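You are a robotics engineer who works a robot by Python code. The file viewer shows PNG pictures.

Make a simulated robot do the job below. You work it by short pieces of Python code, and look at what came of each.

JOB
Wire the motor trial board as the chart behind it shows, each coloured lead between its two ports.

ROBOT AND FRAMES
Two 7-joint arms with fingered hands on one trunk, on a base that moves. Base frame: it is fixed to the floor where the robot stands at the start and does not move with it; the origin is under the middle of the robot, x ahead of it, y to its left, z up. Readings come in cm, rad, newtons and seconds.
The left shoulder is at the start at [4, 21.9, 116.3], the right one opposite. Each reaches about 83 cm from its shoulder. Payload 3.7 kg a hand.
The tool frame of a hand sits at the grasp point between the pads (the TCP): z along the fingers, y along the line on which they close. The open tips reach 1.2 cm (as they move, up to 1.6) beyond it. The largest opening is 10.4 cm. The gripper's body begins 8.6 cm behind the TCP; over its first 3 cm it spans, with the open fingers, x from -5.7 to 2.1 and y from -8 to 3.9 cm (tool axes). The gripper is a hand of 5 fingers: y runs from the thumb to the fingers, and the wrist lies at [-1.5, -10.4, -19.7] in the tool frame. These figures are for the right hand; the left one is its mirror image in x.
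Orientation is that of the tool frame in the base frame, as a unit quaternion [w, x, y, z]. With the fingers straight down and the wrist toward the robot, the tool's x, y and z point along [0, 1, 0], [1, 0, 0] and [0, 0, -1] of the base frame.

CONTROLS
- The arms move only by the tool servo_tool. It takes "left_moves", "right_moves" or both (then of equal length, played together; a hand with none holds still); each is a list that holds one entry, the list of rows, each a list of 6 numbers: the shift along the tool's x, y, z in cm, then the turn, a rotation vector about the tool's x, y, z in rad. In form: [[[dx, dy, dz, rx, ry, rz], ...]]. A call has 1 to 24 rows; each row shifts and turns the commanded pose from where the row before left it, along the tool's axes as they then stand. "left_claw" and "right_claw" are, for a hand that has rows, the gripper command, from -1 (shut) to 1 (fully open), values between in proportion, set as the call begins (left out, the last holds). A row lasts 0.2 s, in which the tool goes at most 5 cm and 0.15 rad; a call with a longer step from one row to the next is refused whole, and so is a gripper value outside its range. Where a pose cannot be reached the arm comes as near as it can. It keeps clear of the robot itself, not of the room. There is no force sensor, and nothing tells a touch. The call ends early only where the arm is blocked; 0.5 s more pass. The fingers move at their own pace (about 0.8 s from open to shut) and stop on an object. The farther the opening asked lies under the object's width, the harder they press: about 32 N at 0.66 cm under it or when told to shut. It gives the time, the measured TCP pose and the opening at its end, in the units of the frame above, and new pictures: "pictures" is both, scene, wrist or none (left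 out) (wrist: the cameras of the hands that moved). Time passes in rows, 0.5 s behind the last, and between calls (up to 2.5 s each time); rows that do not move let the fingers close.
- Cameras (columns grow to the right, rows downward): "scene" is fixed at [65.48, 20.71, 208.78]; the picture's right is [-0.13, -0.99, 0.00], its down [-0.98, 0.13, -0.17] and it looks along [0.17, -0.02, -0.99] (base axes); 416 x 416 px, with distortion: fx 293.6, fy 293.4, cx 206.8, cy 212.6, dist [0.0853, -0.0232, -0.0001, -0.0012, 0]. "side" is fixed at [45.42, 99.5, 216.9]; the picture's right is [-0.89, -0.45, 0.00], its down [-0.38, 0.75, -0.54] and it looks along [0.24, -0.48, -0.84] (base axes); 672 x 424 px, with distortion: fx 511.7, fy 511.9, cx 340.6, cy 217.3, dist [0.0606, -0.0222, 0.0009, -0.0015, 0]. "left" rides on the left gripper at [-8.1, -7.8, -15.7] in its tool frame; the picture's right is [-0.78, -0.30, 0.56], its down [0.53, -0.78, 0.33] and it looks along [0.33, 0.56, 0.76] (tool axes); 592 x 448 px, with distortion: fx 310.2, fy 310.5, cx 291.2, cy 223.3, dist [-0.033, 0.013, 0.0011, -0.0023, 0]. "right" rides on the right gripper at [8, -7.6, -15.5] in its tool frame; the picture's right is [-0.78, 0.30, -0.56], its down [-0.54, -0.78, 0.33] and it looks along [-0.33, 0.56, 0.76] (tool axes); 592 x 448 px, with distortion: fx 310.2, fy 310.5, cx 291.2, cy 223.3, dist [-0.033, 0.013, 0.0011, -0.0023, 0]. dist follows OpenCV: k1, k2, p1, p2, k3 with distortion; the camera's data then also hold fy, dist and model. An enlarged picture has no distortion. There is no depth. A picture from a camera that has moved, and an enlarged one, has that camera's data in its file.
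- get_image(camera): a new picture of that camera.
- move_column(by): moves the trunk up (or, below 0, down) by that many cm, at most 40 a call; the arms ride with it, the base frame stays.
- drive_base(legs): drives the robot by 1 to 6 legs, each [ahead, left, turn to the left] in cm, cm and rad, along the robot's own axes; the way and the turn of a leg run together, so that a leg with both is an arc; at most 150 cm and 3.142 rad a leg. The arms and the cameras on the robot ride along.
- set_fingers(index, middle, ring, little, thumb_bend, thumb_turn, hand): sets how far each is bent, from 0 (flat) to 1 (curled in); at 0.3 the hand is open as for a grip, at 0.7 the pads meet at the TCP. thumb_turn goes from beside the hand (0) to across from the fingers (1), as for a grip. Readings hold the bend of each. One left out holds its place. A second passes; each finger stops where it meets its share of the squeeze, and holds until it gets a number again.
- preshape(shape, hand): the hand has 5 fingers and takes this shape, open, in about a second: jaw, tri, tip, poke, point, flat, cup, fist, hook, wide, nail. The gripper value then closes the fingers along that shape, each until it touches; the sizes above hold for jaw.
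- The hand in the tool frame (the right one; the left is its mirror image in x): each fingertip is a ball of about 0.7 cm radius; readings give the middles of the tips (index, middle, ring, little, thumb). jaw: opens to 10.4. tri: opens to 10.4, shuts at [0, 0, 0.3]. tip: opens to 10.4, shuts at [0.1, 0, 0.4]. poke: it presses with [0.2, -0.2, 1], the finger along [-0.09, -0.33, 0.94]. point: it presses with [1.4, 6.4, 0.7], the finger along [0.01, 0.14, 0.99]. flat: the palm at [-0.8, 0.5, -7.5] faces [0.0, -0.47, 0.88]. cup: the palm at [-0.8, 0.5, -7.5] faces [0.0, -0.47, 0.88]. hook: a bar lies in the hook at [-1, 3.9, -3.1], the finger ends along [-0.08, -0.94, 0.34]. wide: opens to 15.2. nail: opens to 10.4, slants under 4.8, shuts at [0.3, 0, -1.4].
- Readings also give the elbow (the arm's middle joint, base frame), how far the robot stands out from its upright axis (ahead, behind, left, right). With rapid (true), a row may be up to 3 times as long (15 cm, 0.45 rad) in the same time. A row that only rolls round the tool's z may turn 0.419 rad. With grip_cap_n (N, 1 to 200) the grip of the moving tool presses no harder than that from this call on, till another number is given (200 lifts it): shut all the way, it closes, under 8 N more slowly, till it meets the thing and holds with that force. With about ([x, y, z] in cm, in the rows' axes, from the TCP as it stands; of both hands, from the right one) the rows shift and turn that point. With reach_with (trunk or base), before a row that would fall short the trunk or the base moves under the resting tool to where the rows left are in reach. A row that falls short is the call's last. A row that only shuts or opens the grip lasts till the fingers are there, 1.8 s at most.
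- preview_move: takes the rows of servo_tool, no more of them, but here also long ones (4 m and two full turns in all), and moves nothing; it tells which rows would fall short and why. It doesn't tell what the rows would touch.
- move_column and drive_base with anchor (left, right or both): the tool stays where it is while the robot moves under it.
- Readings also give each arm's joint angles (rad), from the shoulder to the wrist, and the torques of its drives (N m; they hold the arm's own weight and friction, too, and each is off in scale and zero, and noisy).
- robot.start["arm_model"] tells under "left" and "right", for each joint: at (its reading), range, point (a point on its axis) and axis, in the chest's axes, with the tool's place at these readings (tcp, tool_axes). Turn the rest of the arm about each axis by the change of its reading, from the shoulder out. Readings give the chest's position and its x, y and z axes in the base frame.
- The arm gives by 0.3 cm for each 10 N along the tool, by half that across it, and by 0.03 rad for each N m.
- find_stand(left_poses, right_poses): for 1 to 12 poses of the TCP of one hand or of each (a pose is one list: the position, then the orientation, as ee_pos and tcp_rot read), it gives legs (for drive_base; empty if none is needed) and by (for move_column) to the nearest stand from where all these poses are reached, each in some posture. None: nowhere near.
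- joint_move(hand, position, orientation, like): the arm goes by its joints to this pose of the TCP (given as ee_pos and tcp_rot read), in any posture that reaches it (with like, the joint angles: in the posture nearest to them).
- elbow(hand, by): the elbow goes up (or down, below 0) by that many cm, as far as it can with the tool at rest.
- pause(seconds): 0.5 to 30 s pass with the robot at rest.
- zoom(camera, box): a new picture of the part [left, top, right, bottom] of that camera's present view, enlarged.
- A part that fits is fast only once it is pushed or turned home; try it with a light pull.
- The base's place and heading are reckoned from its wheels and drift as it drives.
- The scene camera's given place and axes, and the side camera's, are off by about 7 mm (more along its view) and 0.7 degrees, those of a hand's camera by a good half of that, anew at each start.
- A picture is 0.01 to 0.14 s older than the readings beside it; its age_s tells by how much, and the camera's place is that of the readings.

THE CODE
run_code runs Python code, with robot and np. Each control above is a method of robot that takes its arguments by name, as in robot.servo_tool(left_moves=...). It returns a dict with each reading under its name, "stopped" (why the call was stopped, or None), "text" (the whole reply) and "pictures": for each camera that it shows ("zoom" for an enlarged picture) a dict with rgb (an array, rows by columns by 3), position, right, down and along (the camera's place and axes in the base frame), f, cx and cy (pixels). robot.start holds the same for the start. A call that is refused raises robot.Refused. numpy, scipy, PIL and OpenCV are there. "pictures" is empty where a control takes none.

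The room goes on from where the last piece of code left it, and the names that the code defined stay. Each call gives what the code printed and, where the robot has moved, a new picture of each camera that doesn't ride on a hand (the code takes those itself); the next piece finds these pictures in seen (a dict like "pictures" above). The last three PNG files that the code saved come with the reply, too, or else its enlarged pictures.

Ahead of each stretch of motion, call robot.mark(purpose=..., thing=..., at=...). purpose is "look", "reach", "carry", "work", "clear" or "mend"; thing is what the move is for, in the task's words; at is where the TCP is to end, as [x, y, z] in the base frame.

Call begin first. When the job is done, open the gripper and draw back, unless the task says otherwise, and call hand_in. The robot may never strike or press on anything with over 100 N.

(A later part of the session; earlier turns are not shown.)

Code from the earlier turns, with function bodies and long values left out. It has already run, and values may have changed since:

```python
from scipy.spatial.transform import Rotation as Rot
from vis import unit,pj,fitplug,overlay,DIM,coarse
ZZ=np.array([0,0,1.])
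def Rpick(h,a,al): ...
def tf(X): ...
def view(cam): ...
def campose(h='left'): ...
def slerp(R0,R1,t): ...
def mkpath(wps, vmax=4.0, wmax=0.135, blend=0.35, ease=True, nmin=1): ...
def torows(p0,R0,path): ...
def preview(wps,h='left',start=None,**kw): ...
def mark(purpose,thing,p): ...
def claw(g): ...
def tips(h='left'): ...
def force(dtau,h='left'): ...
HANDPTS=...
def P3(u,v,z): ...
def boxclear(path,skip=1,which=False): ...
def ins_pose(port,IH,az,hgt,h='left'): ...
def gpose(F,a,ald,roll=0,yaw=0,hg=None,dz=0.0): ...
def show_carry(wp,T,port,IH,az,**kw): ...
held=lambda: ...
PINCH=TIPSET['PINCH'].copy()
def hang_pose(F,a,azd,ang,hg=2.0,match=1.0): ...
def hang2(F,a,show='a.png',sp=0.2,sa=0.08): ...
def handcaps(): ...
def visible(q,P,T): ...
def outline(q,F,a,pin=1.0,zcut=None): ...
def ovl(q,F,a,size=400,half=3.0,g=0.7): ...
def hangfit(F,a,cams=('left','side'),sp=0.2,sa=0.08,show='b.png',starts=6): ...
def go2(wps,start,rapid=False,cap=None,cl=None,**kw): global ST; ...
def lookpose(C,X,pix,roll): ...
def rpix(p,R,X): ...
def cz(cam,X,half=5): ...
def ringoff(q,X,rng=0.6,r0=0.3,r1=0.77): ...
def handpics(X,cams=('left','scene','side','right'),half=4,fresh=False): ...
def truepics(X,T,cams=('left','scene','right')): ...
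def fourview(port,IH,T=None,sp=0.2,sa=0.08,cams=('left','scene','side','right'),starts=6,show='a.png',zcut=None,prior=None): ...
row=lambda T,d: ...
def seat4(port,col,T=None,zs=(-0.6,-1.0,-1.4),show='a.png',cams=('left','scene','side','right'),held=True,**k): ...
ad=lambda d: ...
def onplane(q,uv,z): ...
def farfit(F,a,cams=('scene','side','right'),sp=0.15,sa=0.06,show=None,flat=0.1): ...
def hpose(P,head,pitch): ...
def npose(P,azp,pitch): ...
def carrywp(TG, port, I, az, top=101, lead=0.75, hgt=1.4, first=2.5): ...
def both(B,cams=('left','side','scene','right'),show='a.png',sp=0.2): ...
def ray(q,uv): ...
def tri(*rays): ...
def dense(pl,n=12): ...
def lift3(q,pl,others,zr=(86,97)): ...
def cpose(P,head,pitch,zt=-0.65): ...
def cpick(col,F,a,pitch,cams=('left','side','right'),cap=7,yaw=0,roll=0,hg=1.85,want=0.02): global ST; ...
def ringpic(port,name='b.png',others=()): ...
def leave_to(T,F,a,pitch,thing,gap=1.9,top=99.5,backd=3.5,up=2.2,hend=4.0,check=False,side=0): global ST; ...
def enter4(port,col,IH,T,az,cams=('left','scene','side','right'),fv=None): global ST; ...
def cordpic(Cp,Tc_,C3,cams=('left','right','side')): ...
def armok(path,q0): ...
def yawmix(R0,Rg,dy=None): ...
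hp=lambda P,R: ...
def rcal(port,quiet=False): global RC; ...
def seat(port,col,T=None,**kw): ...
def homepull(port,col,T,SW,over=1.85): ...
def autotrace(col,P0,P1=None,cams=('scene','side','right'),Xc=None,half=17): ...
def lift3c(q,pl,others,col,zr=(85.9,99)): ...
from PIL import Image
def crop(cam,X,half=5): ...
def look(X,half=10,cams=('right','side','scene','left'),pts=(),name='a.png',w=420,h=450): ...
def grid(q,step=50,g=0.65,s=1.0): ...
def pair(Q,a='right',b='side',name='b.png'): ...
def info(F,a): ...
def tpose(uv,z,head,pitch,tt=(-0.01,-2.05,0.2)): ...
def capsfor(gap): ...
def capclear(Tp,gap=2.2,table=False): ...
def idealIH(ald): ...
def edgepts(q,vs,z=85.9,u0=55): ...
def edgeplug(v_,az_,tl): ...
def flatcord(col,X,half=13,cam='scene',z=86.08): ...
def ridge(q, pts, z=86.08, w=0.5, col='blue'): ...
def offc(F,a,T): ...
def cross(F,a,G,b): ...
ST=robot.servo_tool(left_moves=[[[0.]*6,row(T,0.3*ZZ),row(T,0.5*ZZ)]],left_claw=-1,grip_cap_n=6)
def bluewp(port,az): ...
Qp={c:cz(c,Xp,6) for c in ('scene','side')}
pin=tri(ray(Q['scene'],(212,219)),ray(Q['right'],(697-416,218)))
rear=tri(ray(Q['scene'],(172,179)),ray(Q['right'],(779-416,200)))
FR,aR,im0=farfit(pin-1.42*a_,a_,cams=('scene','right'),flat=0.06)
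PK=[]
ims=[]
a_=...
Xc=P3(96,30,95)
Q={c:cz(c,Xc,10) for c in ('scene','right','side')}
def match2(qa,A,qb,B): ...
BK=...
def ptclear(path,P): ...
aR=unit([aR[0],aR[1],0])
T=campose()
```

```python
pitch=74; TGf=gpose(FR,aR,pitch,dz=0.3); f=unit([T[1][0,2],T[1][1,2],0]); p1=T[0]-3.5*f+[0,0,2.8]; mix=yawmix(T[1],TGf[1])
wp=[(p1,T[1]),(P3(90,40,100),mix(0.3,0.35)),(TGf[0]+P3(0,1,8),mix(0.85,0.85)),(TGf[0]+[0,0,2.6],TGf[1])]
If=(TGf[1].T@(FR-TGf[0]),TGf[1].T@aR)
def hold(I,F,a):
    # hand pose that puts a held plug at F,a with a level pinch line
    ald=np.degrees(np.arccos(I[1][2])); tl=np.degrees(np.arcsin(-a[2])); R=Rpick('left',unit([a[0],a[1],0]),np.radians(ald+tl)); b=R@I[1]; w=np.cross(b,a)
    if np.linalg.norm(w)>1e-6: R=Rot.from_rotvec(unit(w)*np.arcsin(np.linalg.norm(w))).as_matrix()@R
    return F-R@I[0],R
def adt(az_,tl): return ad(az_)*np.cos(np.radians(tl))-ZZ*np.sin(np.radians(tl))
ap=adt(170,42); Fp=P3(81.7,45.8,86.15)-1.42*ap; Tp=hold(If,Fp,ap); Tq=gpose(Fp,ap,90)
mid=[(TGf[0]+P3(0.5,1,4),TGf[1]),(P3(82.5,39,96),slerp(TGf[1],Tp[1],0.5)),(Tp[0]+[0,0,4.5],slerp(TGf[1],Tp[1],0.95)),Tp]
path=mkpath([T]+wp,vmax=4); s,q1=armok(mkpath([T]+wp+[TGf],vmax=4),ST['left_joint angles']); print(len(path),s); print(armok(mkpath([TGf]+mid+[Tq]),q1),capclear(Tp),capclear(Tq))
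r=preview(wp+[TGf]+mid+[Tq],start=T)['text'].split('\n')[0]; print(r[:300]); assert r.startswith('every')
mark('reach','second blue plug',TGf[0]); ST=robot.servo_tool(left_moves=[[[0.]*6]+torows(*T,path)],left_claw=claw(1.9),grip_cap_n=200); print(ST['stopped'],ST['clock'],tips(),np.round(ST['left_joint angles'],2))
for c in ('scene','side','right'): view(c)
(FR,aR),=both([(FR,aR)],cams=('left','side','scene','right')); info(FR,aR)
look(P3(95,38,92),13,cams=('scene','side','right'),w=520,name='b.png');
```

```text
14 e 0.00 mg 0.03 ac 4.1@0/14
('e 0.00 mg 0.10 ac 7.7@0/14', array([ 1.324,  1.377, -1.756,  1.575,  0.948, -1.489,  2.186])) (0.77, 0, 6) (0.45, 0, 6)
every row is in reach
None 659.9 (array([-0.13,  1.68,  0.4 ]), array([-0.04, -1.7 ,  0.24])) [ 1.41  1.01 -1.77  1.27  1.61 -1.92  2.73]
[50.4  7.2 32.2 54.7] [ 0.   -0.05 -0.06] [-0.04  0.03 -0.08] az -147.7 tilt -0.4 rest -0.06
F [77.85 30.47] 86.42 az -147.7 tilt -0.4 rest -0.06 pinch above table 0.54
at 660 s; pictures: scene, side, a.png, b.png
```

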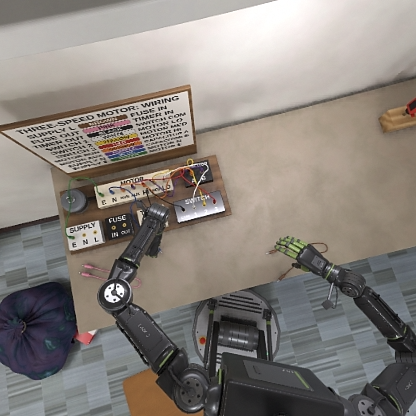

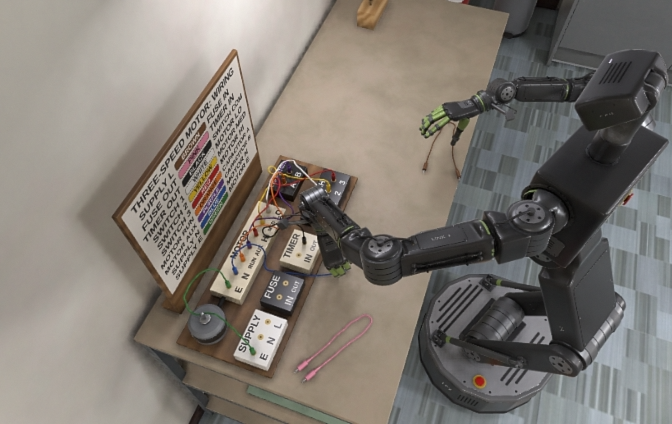

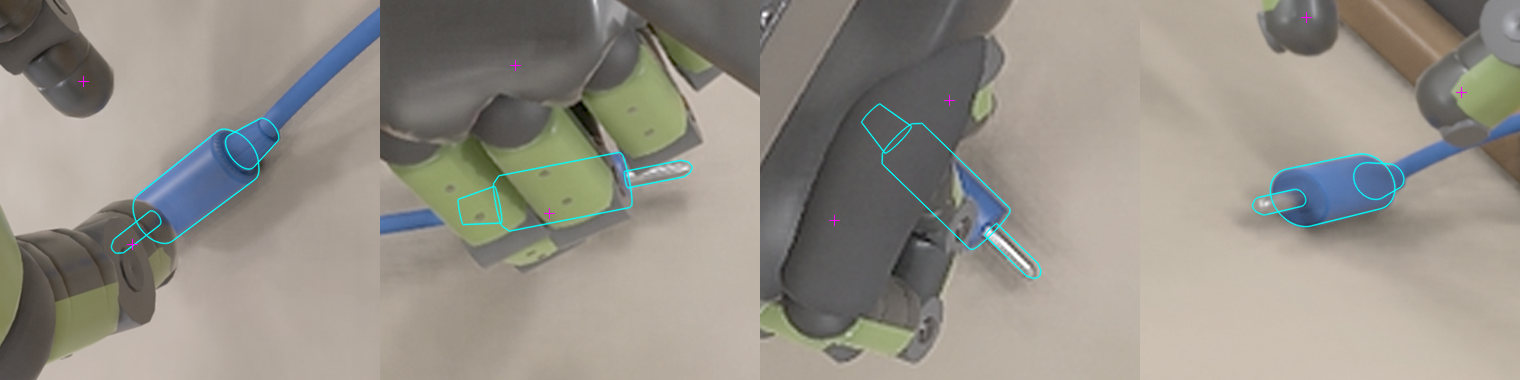

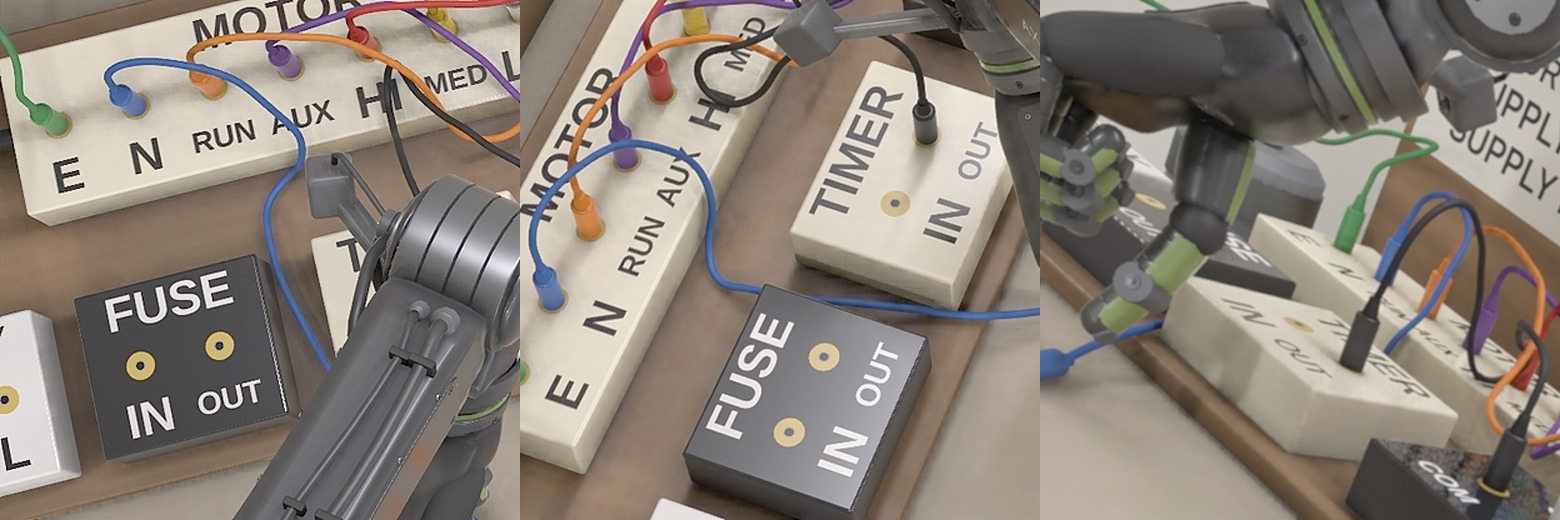

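```python
FR[2]=86.46; aR=unit([aR[0],aR[1],0]); TGf=gpose(FR,aR,74,dz=0.28,hg=1.7); T=campose(); tq=np.array(ST['left_joint torques'])
go2([(TGf[0]+[0,0,1.0],TGf[1]),TGf],T,vmax=0.9,blend=0.2); print('force',force(np.array(ST['left_joint torques'])-tq))
for c in ('side','right','scene'): view(c)
F1,a1,e,n=hangfit(FR,aR,cams=('left','scene','right'),sp=0.15,sa=0.04); info(F1,a1); T=campose(); print([(T[0]+T[1]@t)[2].round(2) for t in tips()],offc(F1,a1,T))
```

```text
go2 4 rows; off [0.02 0.29 0.26] gap 2.1 clock 661.0 q [ 1.35  0.99 -1.77  1.23  1.6  -1.86  2.72] (array([-0.07,  1.56,  0.4 ]), array([-0.04, -1.7 ,  0.24]))
force [ 0.6 -0.   1.2]
hangfit [38.1 13.8 51.2] [ 0.09 -0.07 -0.15] rest 0.02 tips inside of axis 0.36 side 0.09 along -0.00 [ 0.96 -0.    0.28]
F [77.78 30.51] 86.5 az -147.4 tilt -0.3 rest 0.02 pinch above table 0.60
[np.float64(86.79), np.float64(86.95)] pinch line off the axis 0.37; index at 1.88, thumb at 1.88 behind the face
at 661 s; pictures: scene, side, b.png
```

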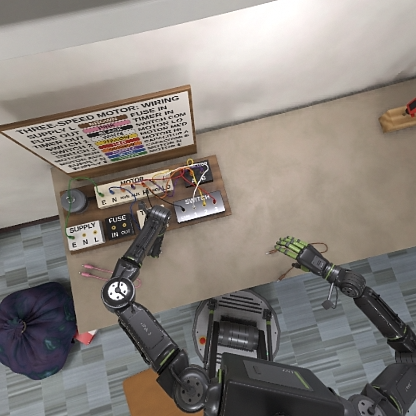

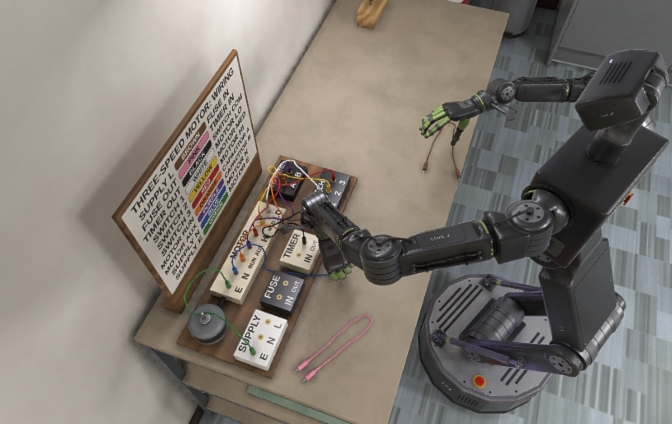

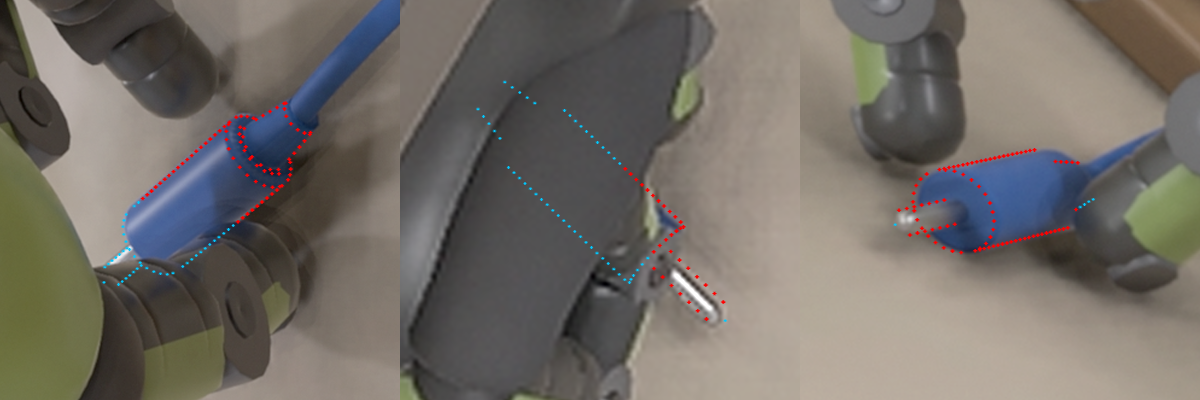

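```python
T=campose(); d=-0.12*ZZ-0.08*T[1][:,1]
ST=robot.servo_tool(left_moves=[[row(T,d),[0.]*6]],left_claw=-1,grip_cap_n=5); print('shut',ST['left_finger_gap'],tips())
view('left'); T=campose(); If=(T[1].T@(F1-T[0]),T[1].T@a1); print(offc(F1,a1,T))
ap=adt(168,45); Fp=P3(81.7,46.3,86.15)-1.42*ap; Tp=hold(If,Fp,ap); mix=yawmix(T[1],Tp[1])
mid=[(T[0]+P3(1,1,4.5),mix(0.05,0)),(P3(84,36.5,98.5),mix(0.4,0.15)),(P3(86,45,97.5),mix(0.9,0.55)),(Tp[0]+P3(0.3,0,4),mix(1,0.92)),(Tp[0]+[0,0,0.4],Tp[1])]
path=mkpath([T]+mid,vmax=3,wmax=0.12); print(len(path),armok(path,ST['left_joint angles']),boxclear(path[2:],1,True),ptclear(path,BK))
r=preview(mid,start=T)['text'].split('\n')[0]; print(r[:200]); assert r.startswith('every')
mark('carry','second blue plug: lean it at the FUSE block for a full pinch',Tp[0]); go2(mid,T,vmax=3,wmax=0.12)
for c in ('side','right','scene','left'): view(c)
T=campose(); F2,a2,e,n=hangfit(T[0]+T[1]@If[0],T[1]@If[1],cams=('left','side','right'),sp=0.2,sa=0.12,starts=10); info(F2,a2); print(offc(F2,a2,campose()))
look(P3(92,42,91),12,w=420);
```

```text
shut 0.57 (array([-0.07,  1.25,  0.5 ]), array([-0.06, -1.08,  0.34]))
pinch line off the axis 0.29; index at 1.76, thumb at 1.79 behind the face
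14 ('e 0.00 mg 0.04 ac 7.3@0/14', array([ 1.338,  1.609, -1.94 ,  1.899,  0.478, -1.183,  2.737])) (2.68, 11, (10, 2)) (np.float64(2.7), 0)
every row is in reach
go2 14 rows; off [ 0.04 -0.1  -0.26] gap 0.45 clock 665.1 q [ 1.44  1.62 -2.05  1.9   0.47 -1.18  2.74] (array([-0.04,  0.9 ,  0.53]), array([-0.05, -1.07,  0.28]))
hangfit [37.2 19.8 37.6] [-0.02 -0.03 -0.08] rest 0.63 tips inside of axis 0.59 side -0.04 along 0.06 [0.98 0.   0.2 ]
F [82.69 45.88] 87.11 az 167.8 tilt -40.5 rest 0.63 pinch above table 2.41
pinch line off the axis 0.51; index at 1.76, thumb at 1.83 behind the face
at 665 s; pictures: scene, side, b.png, a.png
```

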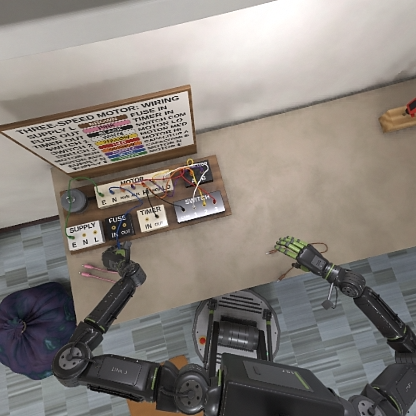

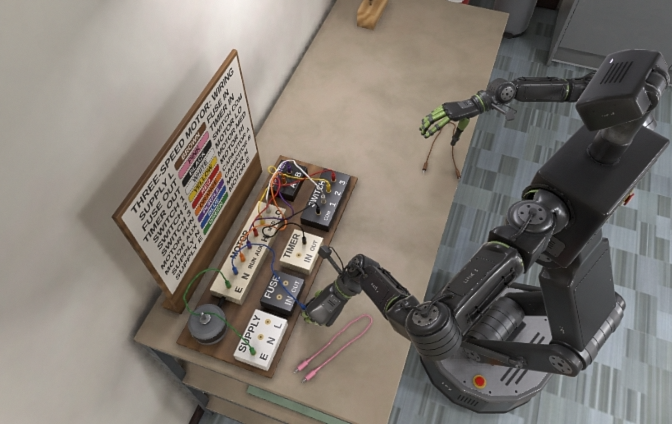

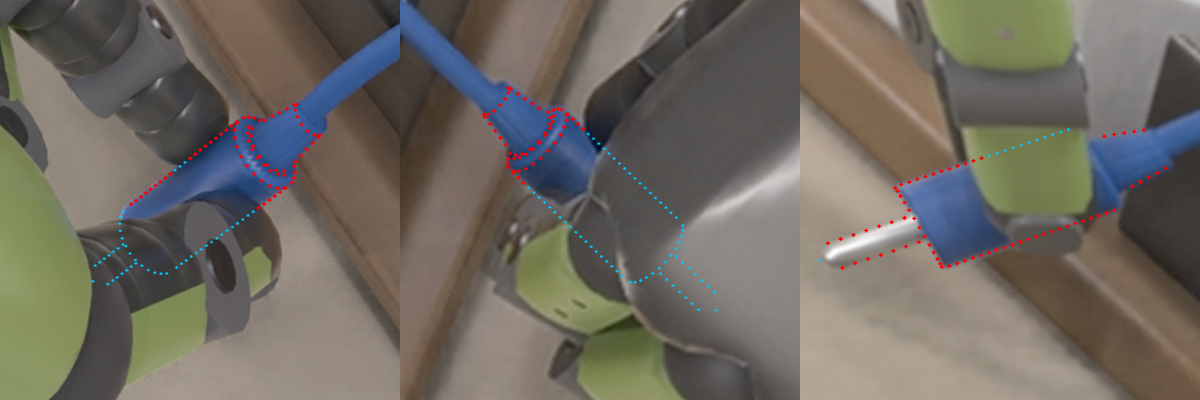

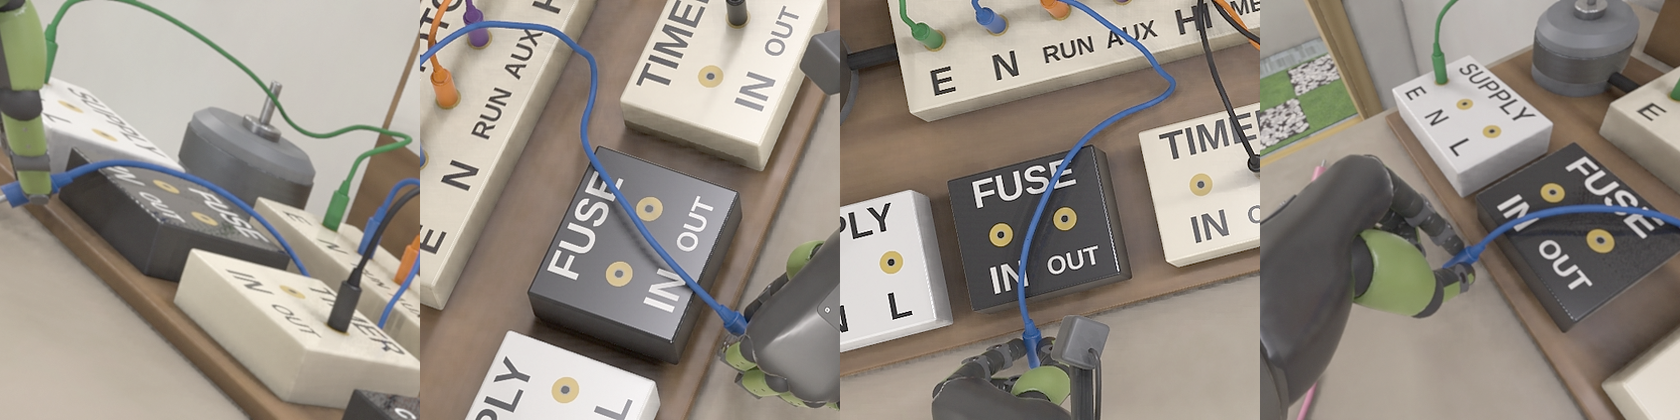

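```python
T=campose(); Pm=T[0]+T[1]@PINCH; ah=unit([a2[0],a2[1],0]); R2=Rpick('left',ah,np.radians(86)); T2=(Pm-0.35*ZZ-R2@PINCH,R2); print(capclear(T2))
mark('reach','second blue plug: full pinch',T2[0])
T1_=(T[0]-0.15*ZZ,T[1]); rows=[row(T,-0.15*ZZ)]+torows(*T1_,mkpath([T1_,T2],wmax=0.135))
ST=robot.servo_tool(left_moves=[rows],left_claw=claw(2.2),grip_cap_n=200); print(len(rows),tips())
for c in ('side','right','scene','left'): view(c)
look(P3(84,46,88),5,w=420)
a_=adt(168,36); F3,a3,e,n=hangfit(F2+1.42*a2-1.42*a_-0.1*ZZ,a_,cams=('left','side','right'),sp=0.3,sa=0.15,starts=12); info(F3,a3); print(offc(F3,a3,campose()))
```

```text
(0.7, 0, 6)
7 (array([0.01, 1.77, 0.42]), array([-0.03, -1.86,  0.3 ]))
hangfit [54.4  0.  31.8] [ 0.03 -0.05 -0.08] rest 0.35 tips inside of axis 0.49 side -0.47 along 0.00 [0.67 0.18 0.72]
F [82.97 46.65] 86.83 az 153.1 tilt -42.2 rest 0.35 pinch above table 2.17
pinch line off the axis 0.49; index at 1.44, thumb at 2.22 behind the face
at 667 s; pictures: scene, side, a.png, b.png
```

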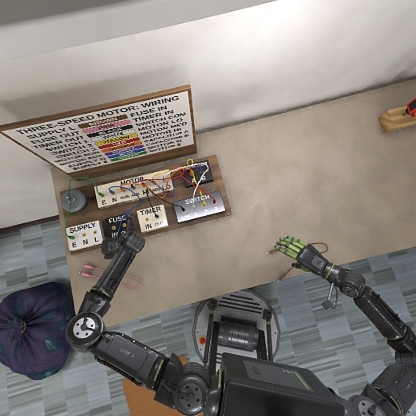

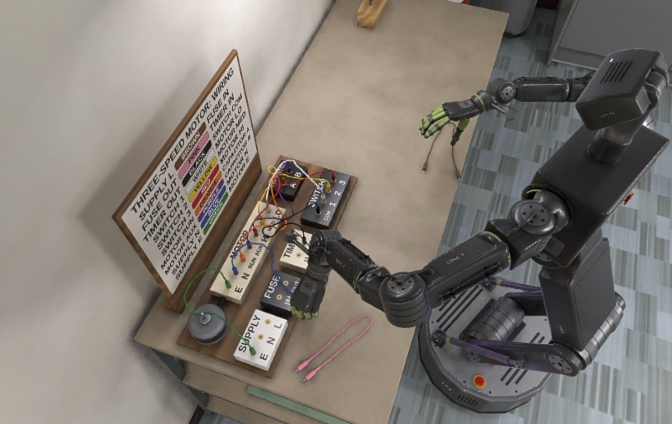

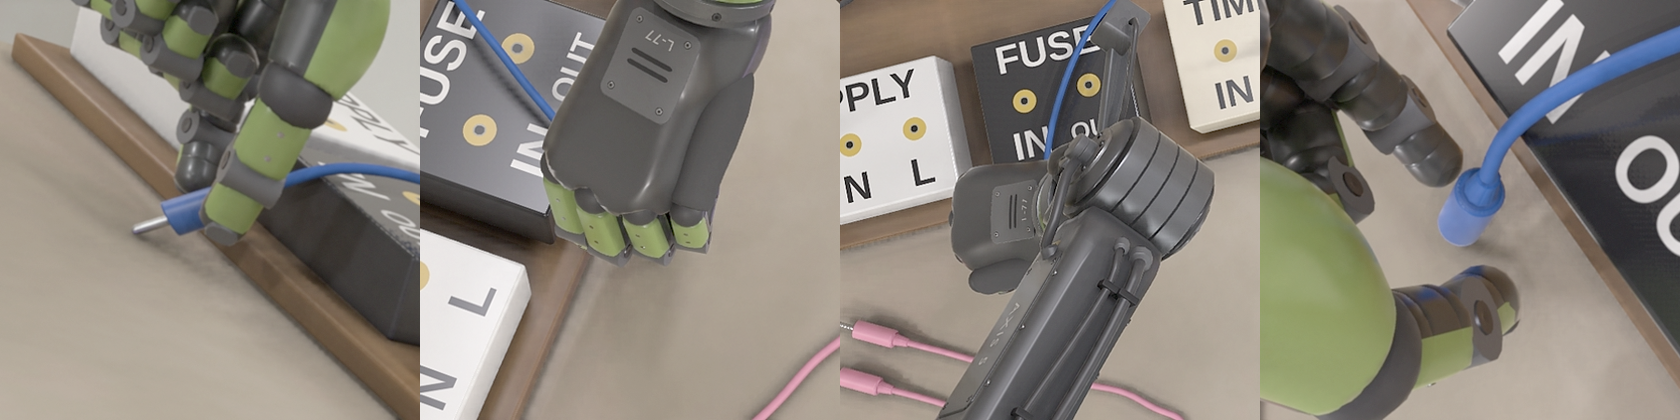

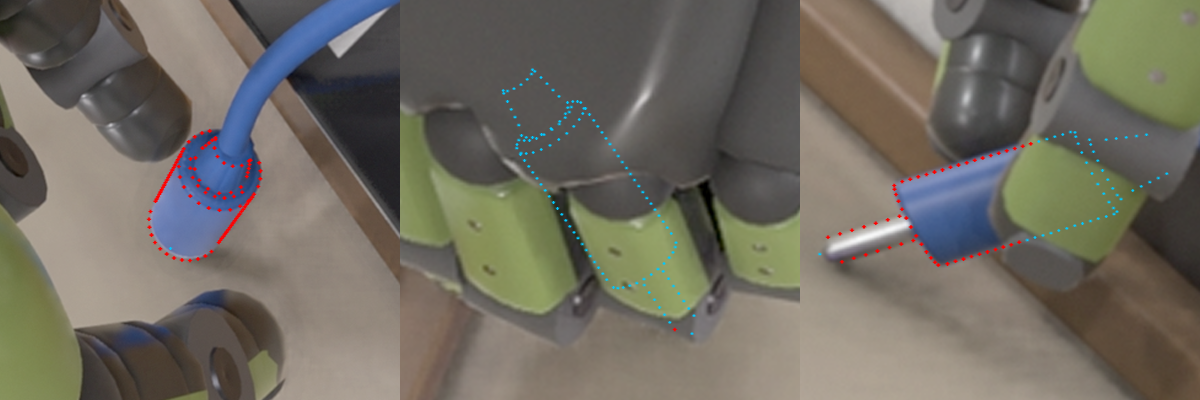

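```python
for hg in (1.85,2.0):
  for yw in (0,8):
    for rl in (-8,0,8):
        Tg=gpose(F3,a3,89,rl,yw,hg); I=(Tg[1].T@(F3-Tg[0]),Tg[1].T@a3); print(hg,yw,rl,capclear(Tg,2.1),capclear(Tg,1.1),I[1].round(2),'dz tips %.2f'%(Tg[1][2,1]*3.6))
Tg=gpose(F3,a3,89,0,0,1.9); I=(Tg[1].T@(F3-Tg[0]),Tg[1].T@a3)
for az in (-9,-4,1):
    show_carry(carrywp(Tg,'SN',I,az,top=98,hgt=1.0),Tg,'SN',I,az,vmax=3,wmax=0.12); print(boxclear([ins_pose('SN',I,az,-1.42)],1,True),preview([Tg]+carrywp(Tg,'SN',I,az,top=98,hgt=1.0)+[ins_pose('SN',I,az,-2.9)],start=campose())['text'][:150])
```

```text
1.85 0 -8 (0.2, 0, 6) (0.23, 0, 6) [ 0.73 -0.    0.68] dz tips 0.37
1.85 0 0 (-0.02, 0, 6) (0.07, 0, 6) [ 0.73 -0.    0.68] dz tips 0.00
1.85 0 8 (-0.22, 0, 6) (-0.09, 0, 6) [ 0.73 -0.    0.68] dz tips -0.37
1.85 8 -8 (0.3, 0, 6) (0.33, 0, 6) [0.71 0.1  0.69] dz tips 0.37
1.85 8 0 (0.07, 0, 6) (0.16, 0, 6) [0.72 0.1  0.68] dz tips 0.00
1.85 8 8 (-0.16, 0, 6) (-0.01, 0, 6) [0.73 0.1  0.67] dz tips -0.37
2.0 0 -8 (0.27, 0, 6) (0.28, 0, 6) [ 0.73 -0.    0.68] dz tips 0.37
2.0 0 0 (0.07, 0, 6) (0.11, 0, 6) [ 0.73 -0.    0.68] dz tips 0.00
2.0 0 8 (-0.12, 0, 6) (-0.04, 0, 6) [ 0.73 -0.    0.68] dz tips -0.37
2.0 8 -8 (0.34, 0, 6) (0.35, 0, 6) [0.71 0.1  0.69] dz tips 0.37
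2.0 8 0 (0.11, 0, 6) (0.18, 0, 6) [0.72 0.1  0.68] dz tips 0.00
2.0 8 8 (-0.1, 0, 6) (0.02, 0, 6) [0.73 0.1  0.67] dz tips -0.37
-9 11 e 0.00 [ 1.42  1.69 -1.96  1.57  0.32 -0.79  2.85] mg 0.15 ac 13.6 (1.11, 7, (10, 23)) {'yellow': 20.3, 'red': 19.0, 'purple': 18.8, 'orange': 15.7} every row is in reach
(0.27, 0, (10, 23)) every row is in reach
left fingertips at the last pose, as now bent (base frame): [[83.4, 69.6, 91.0], [79.0, 67.6, 93.8], [77.2, 67.3, 93.2], [76.0, 
-4 11 e 0.00 [ 1.37  1.66 -1.92  1.58  0.36 -0.9   2.9 ] mg 0.10 ac 13.6 (1.23, 7, (10, 23)) {'yellow': 20.3, 'red': 18.9, 'purple': 18.8, 'orange': 15.7} every row is in reach
(0.45, 0, (10, 23)) every row is in reach
left fingertips at the last pose, as now bent (base frame): [[83.2, 69.6, 91.0], [79.0, 67.3, 93.8], [77.3, 66.8, 93.3], [76.1, 
1 12 e 0.00 [ 1.32  1.62 -1.86  1.58  0.39 -1.    2.94] mg 0.06 ac 13.5 (1.38, 8, (10, 23)) {'yellow': 20.2, 'red': 18.8, 'purple': 18.7, 'orange': 15.6} every row is in reach
(0.65, 0, (10, 23)) every row is in reach
left fingertips at the last pose, as now bent (base frame): [[83.1, 69.6, 91.0], [79.1, 66.9, 93.8], [77.4, 66.2, 93.2], [76.2,
at 667 s; pictures: scene, side
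```

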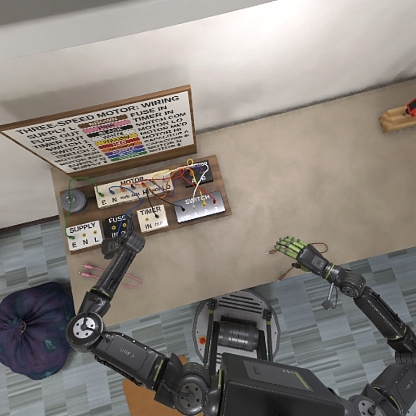

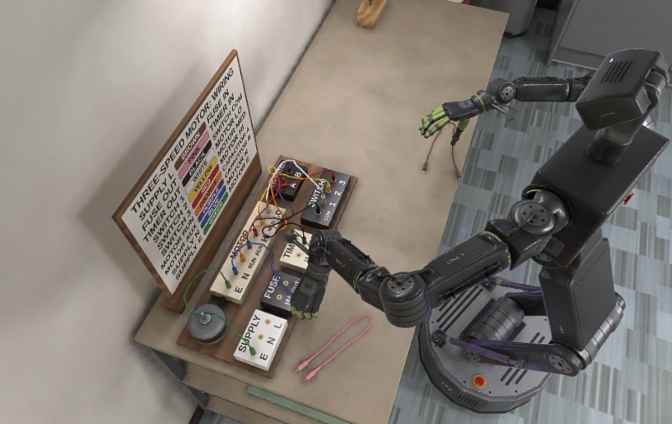

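```python
print(capclear(gpose(F3,a3,89,-14,0,1.95),2.2))
TG,IH=cpick('blue',F3,a3,89,cams=('left','right'),roll=-14,hg=1.95)
print(offc(TG[0]+TG[1]@IH[0],TG[1]@IH[1],TG))
for az in (-6,-1): show_carry(carrywp(TG,'SN',IH,az,top=97.5,hgt=1.0,first=3),TG,'SN',IH,az,vmax=3,wmax=0.12); print(boxclear([ins_pose('SN',IH,az,-1.42)],1,True))
```

```text
(0.41, 0, 6)
go 3 rows; off [-0.14  0.09  0.15] [-0.2  0.   0.2] gap 2.2 q [1.51, 1.35, -2.05, 1.66, 0.78, -1.5, 2.26]
hangfit [47.7 36.7] [ 0.15 -0.1  -0.14] rest 0.37 tips inside of axis 0.11 side -0.17 along -0.19 [0.72 0.01 0.7 ]
shut 0.79 (array([-0.11,  1.15,  0.36]), array([ 0.01, -1.09,  0.31]))
inhand2 al 47.4 yaw -0.4 h 2.02 off 0.02 y 0.05 tip [2.49 0.06 2.65] [ 0.11 -0.04 -0.1 ] [30.6 33.8] [-68.0, -67.9, -67.7, -67.5]
pinch line off the axis -0.02; index at 2.05, thumb at 1.98 behind the face
-6 11 e 0.00 [ 1.36  1.67 -1.91  1.58  0.32 -0.86  2.91] mg 0.10 ac 11.7 (1.31, 7, (10, 23)) {'yellow': 18.3, 'red': 17.1, 'purple': 17.3, 'orange': 14.1} every row is in reach
(0.46, 0, (10, 23))
-1 11 e 0.00 [ 1.32  1.63 -1.87  1.59  0.36 -0.97  2.94] mg 0.06 ac 11.7 (1.45, 7, (10, 23)) {'yellow': 18.2, 'red': 17.1, 'purple': 17.3, 'orange': 14.1} every row is in reach
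(0.65, 0, (10, 23))
at 669 s; pictures: scene, side, b.png, a.png
```

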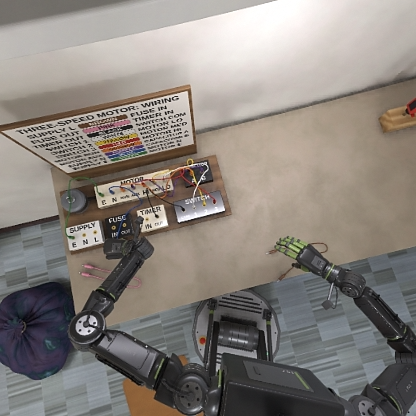

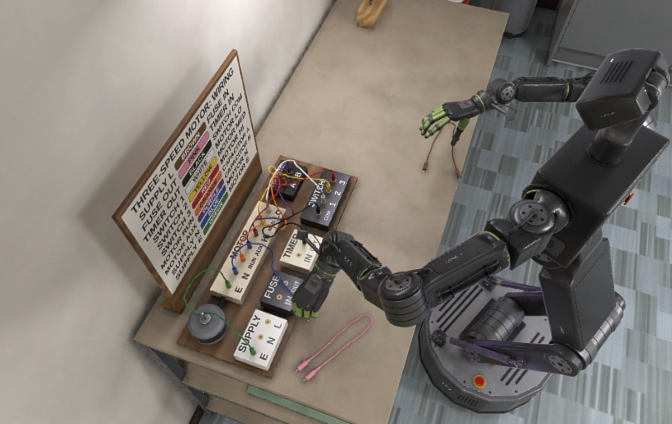

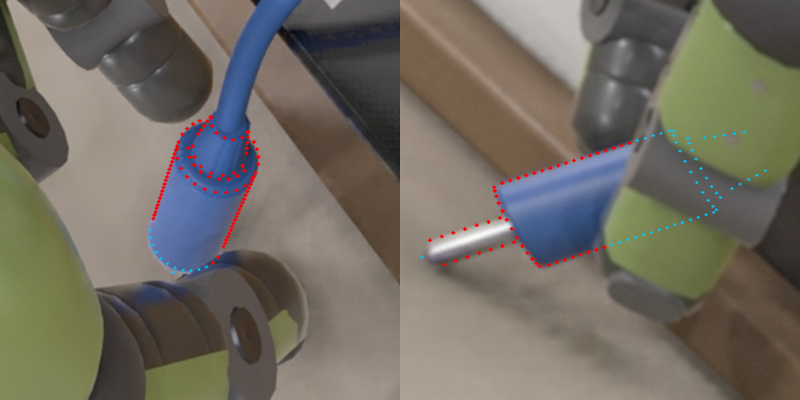

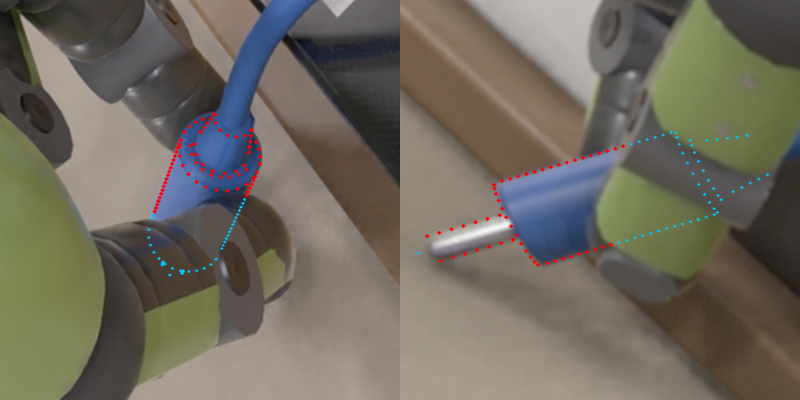

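```python
az=-4; T1=ins_pose('SN',IH,az,1.0); mix=yawmix(TG[1],T1[1])
wp=[(TG[0]+[0,0,3.5],mix(0.1,0.1)),(P3(88,48,97),mix(0.5,0.45)),(P3(94,53,100),mix(0.85,0.8)),(T1[0]+P3(0.5,-0.3,3.6),mix(1,0.98)),(T1[0]+[0,0,1.3],T1[1]),T1]
assert show_carry(wp,TG,'SN',IH,az,vmax=3,wmax=0.12)
mark('carry','blue lead to SUPPLY N',wp[-1][0]); go2(wp,TG,vmax=3,wmax=0.12); print(held())
for c in ('scene','side','right','left'): view(c)
look(P3(94,48,93),13,name='c.png')
rcal('SL')
T,IH2,pics=fourview('SN',IH,sp=.25,sa=.1,starts=10)
```

```text
-4 11 e 0.00 [ 1.31  1.66 -1.86  1.59  0.34 -0.9   2.93] mg 0.08 ac 12.2 (1.36, 7, (10, 23)) {'yellow': 18.9, 'red': 17.8, 'purple': 17.9, 'orange': 14.7} every row is in reach
go2 11 rows; off [ 0.05  0.11 -0.13] gap 0.8 clock 671.5 q [ 1.6   1.68 -2.11  1.59  0.33 -0.91  2.88] (array([-0.11,  1.15,  0.36]), array([ 0.01, -1.09,  0.31]))
True
rcal [('SN', [-0.03, 0.16], 0.29), ('SL', [-0.04, 0.16], 0.31)] [-0.05 -0.04 -0.24]
locate ['SL'] corr [-0.03 -0.05 -0.02] sd [0.04 0.03 0.09] res 0.1
[35.3 40.5 37.2 33.4] [ 0.01 -0.01  0.01] tip u -0.06 v 0.30 z 1.00 lean u -0.4 v 4.9 [1.39 0.28 1.61] [0.74 0.08 0.67]
at 671 s; pictures: scene, side, c.png, a.png
```

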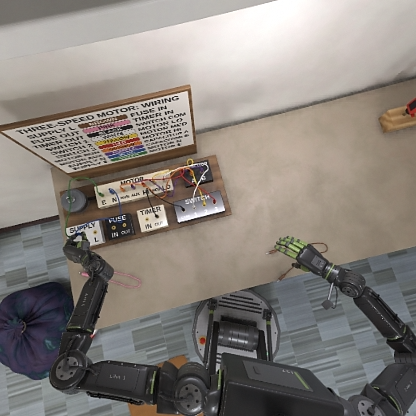

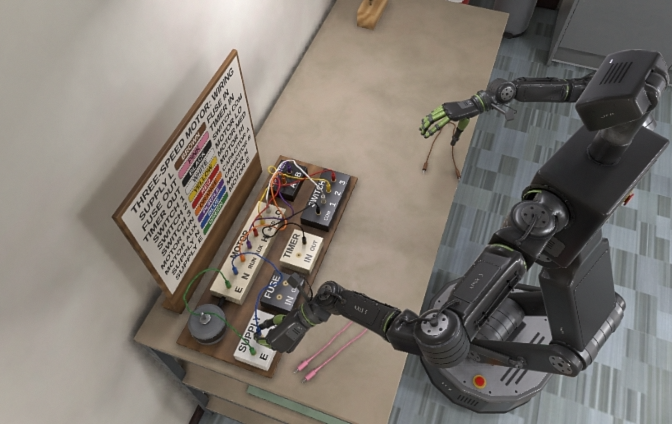

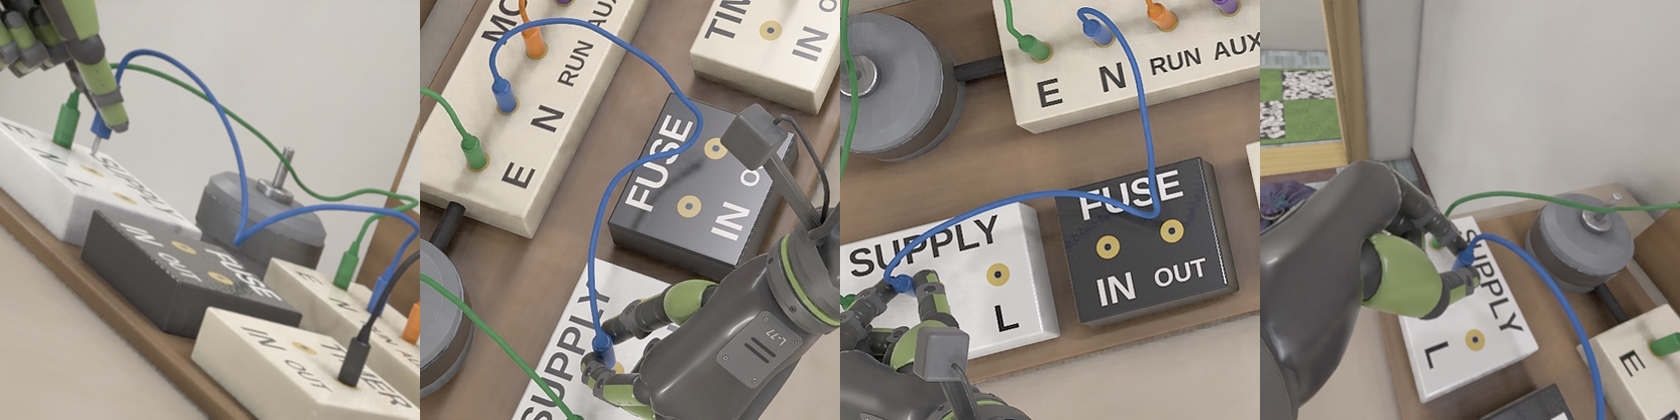

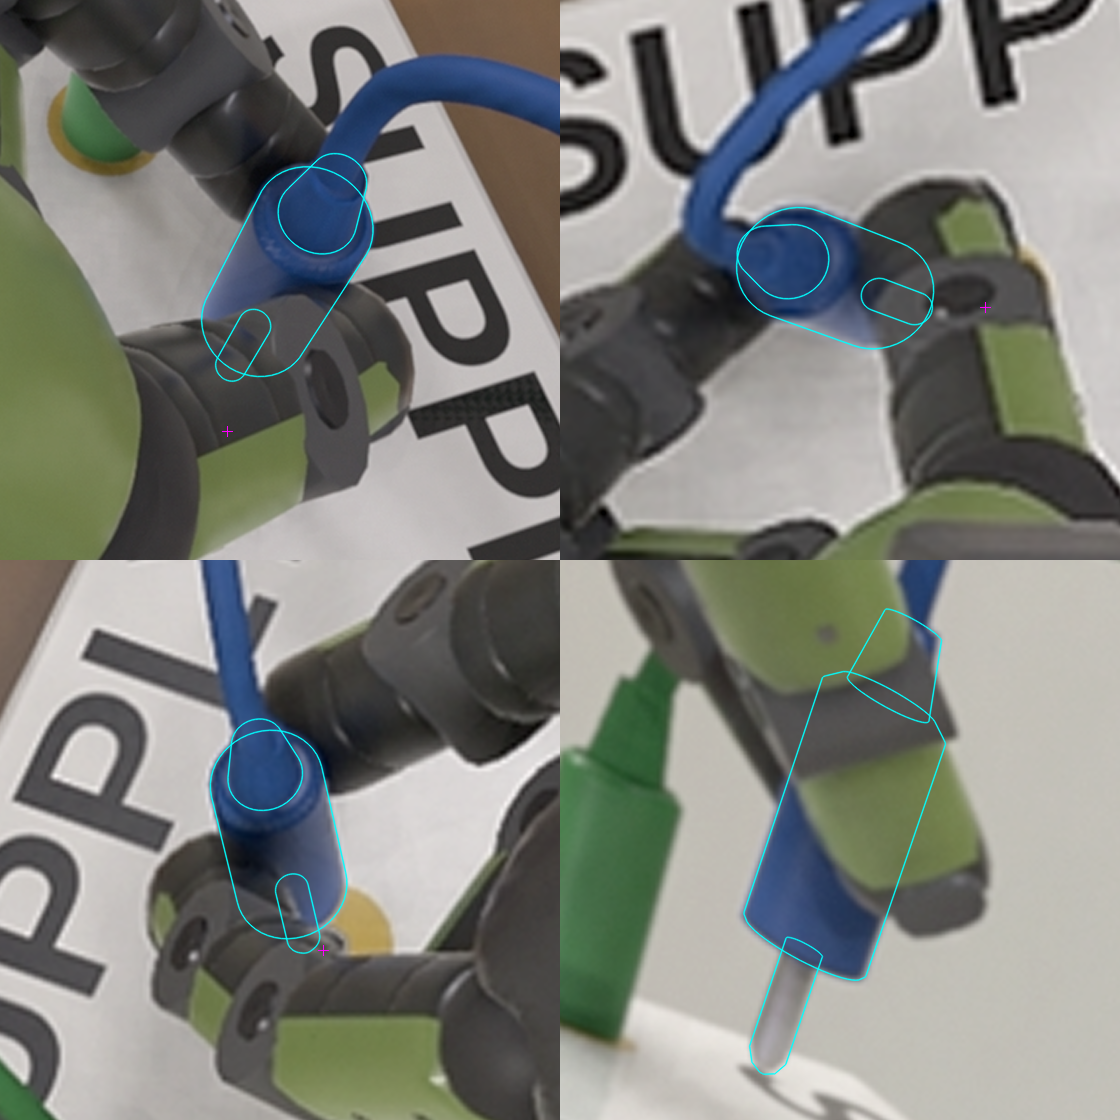

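```python
T,SW=enter4('SN','blue',IH2,T,az)
```

```text
go2 2 rows; off [ 0.02  0.27 -0.  ] gap 0.8 clock 672.1 q [ 1.6   1.69 -2.12  1.57  0.38 -0.84  2.88] (array([-0.11,  1.15,  0.36]), array([ 0.01, -1.09,  0.31]))
locate ['SL'] corr [-0.06 -0.   -0.02] sd [0.04 0.02 0.09] res 0.1
[35.7 38.3 40.5 36.6] [-0.01  0.    0.01] tip u -0.09 v 0.27 z 0.34 lean u 0.5 v 1.7 [1.41 0.33 1.66] [0.73 0.09 0.67]
go2 1 rows; off [0.26 0.01 0.13] gap 0.8 clock 672.8 q [ 1.6   1.68 -2.11  1.57  0.38 -0.84  2.88] (array([-0.11,  1.15,  0.36]), array([ 0.01, -1.09,  0.31]))
locate ['SL'] corr [-0.14  0.   -0.04] sd [0.04 0.02 0.09] res 0.3
[36.5 39.9 37.2 36.3] [-0.02  0.02  0.01] tip u 0.13 v 0.13 z 0.39 lean u 1.4 v 2.9 [1.3  0.36 1.57] [0.72 0.11 0.68]
(array([-0.11,  1.15,  0.36]), array([ 0.01, -1.09,  0.31])) [-2.  -1.   5.3]
locate ['SL'] corr [-0.13 -0.03 -0.05] sd [0.04 0.02 0.09] res 0.3
[38.1 40.8 39.9 32. ] [-0.02  0.01  0.01] tip u 0.06 v 0.09 z -0.46 lean u 2.6 v 3.9 [1.21 0.36 1.53] [0.71 0.13 0.69]
locate ['SL'] corr [-0.11 -0.07 -0.05] sd [0.04 0.02 0.09] res 0.2
seat4 SN blue gap 0.64 lean u -0.6 v 2.6 [38.2 37.2 40.5 29.2] [-0.01  0.02 -0.01]
force [-2.  -1.3  8.2] pinch rel plug: fw 0.03 side -0.12 up -0.01 (array([-0.11,  1.15,  0.36]), array([-0.18, -1.17,  0.22]))
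at 675 s; pictures: scene, side, b.png, a.png, c.png
```

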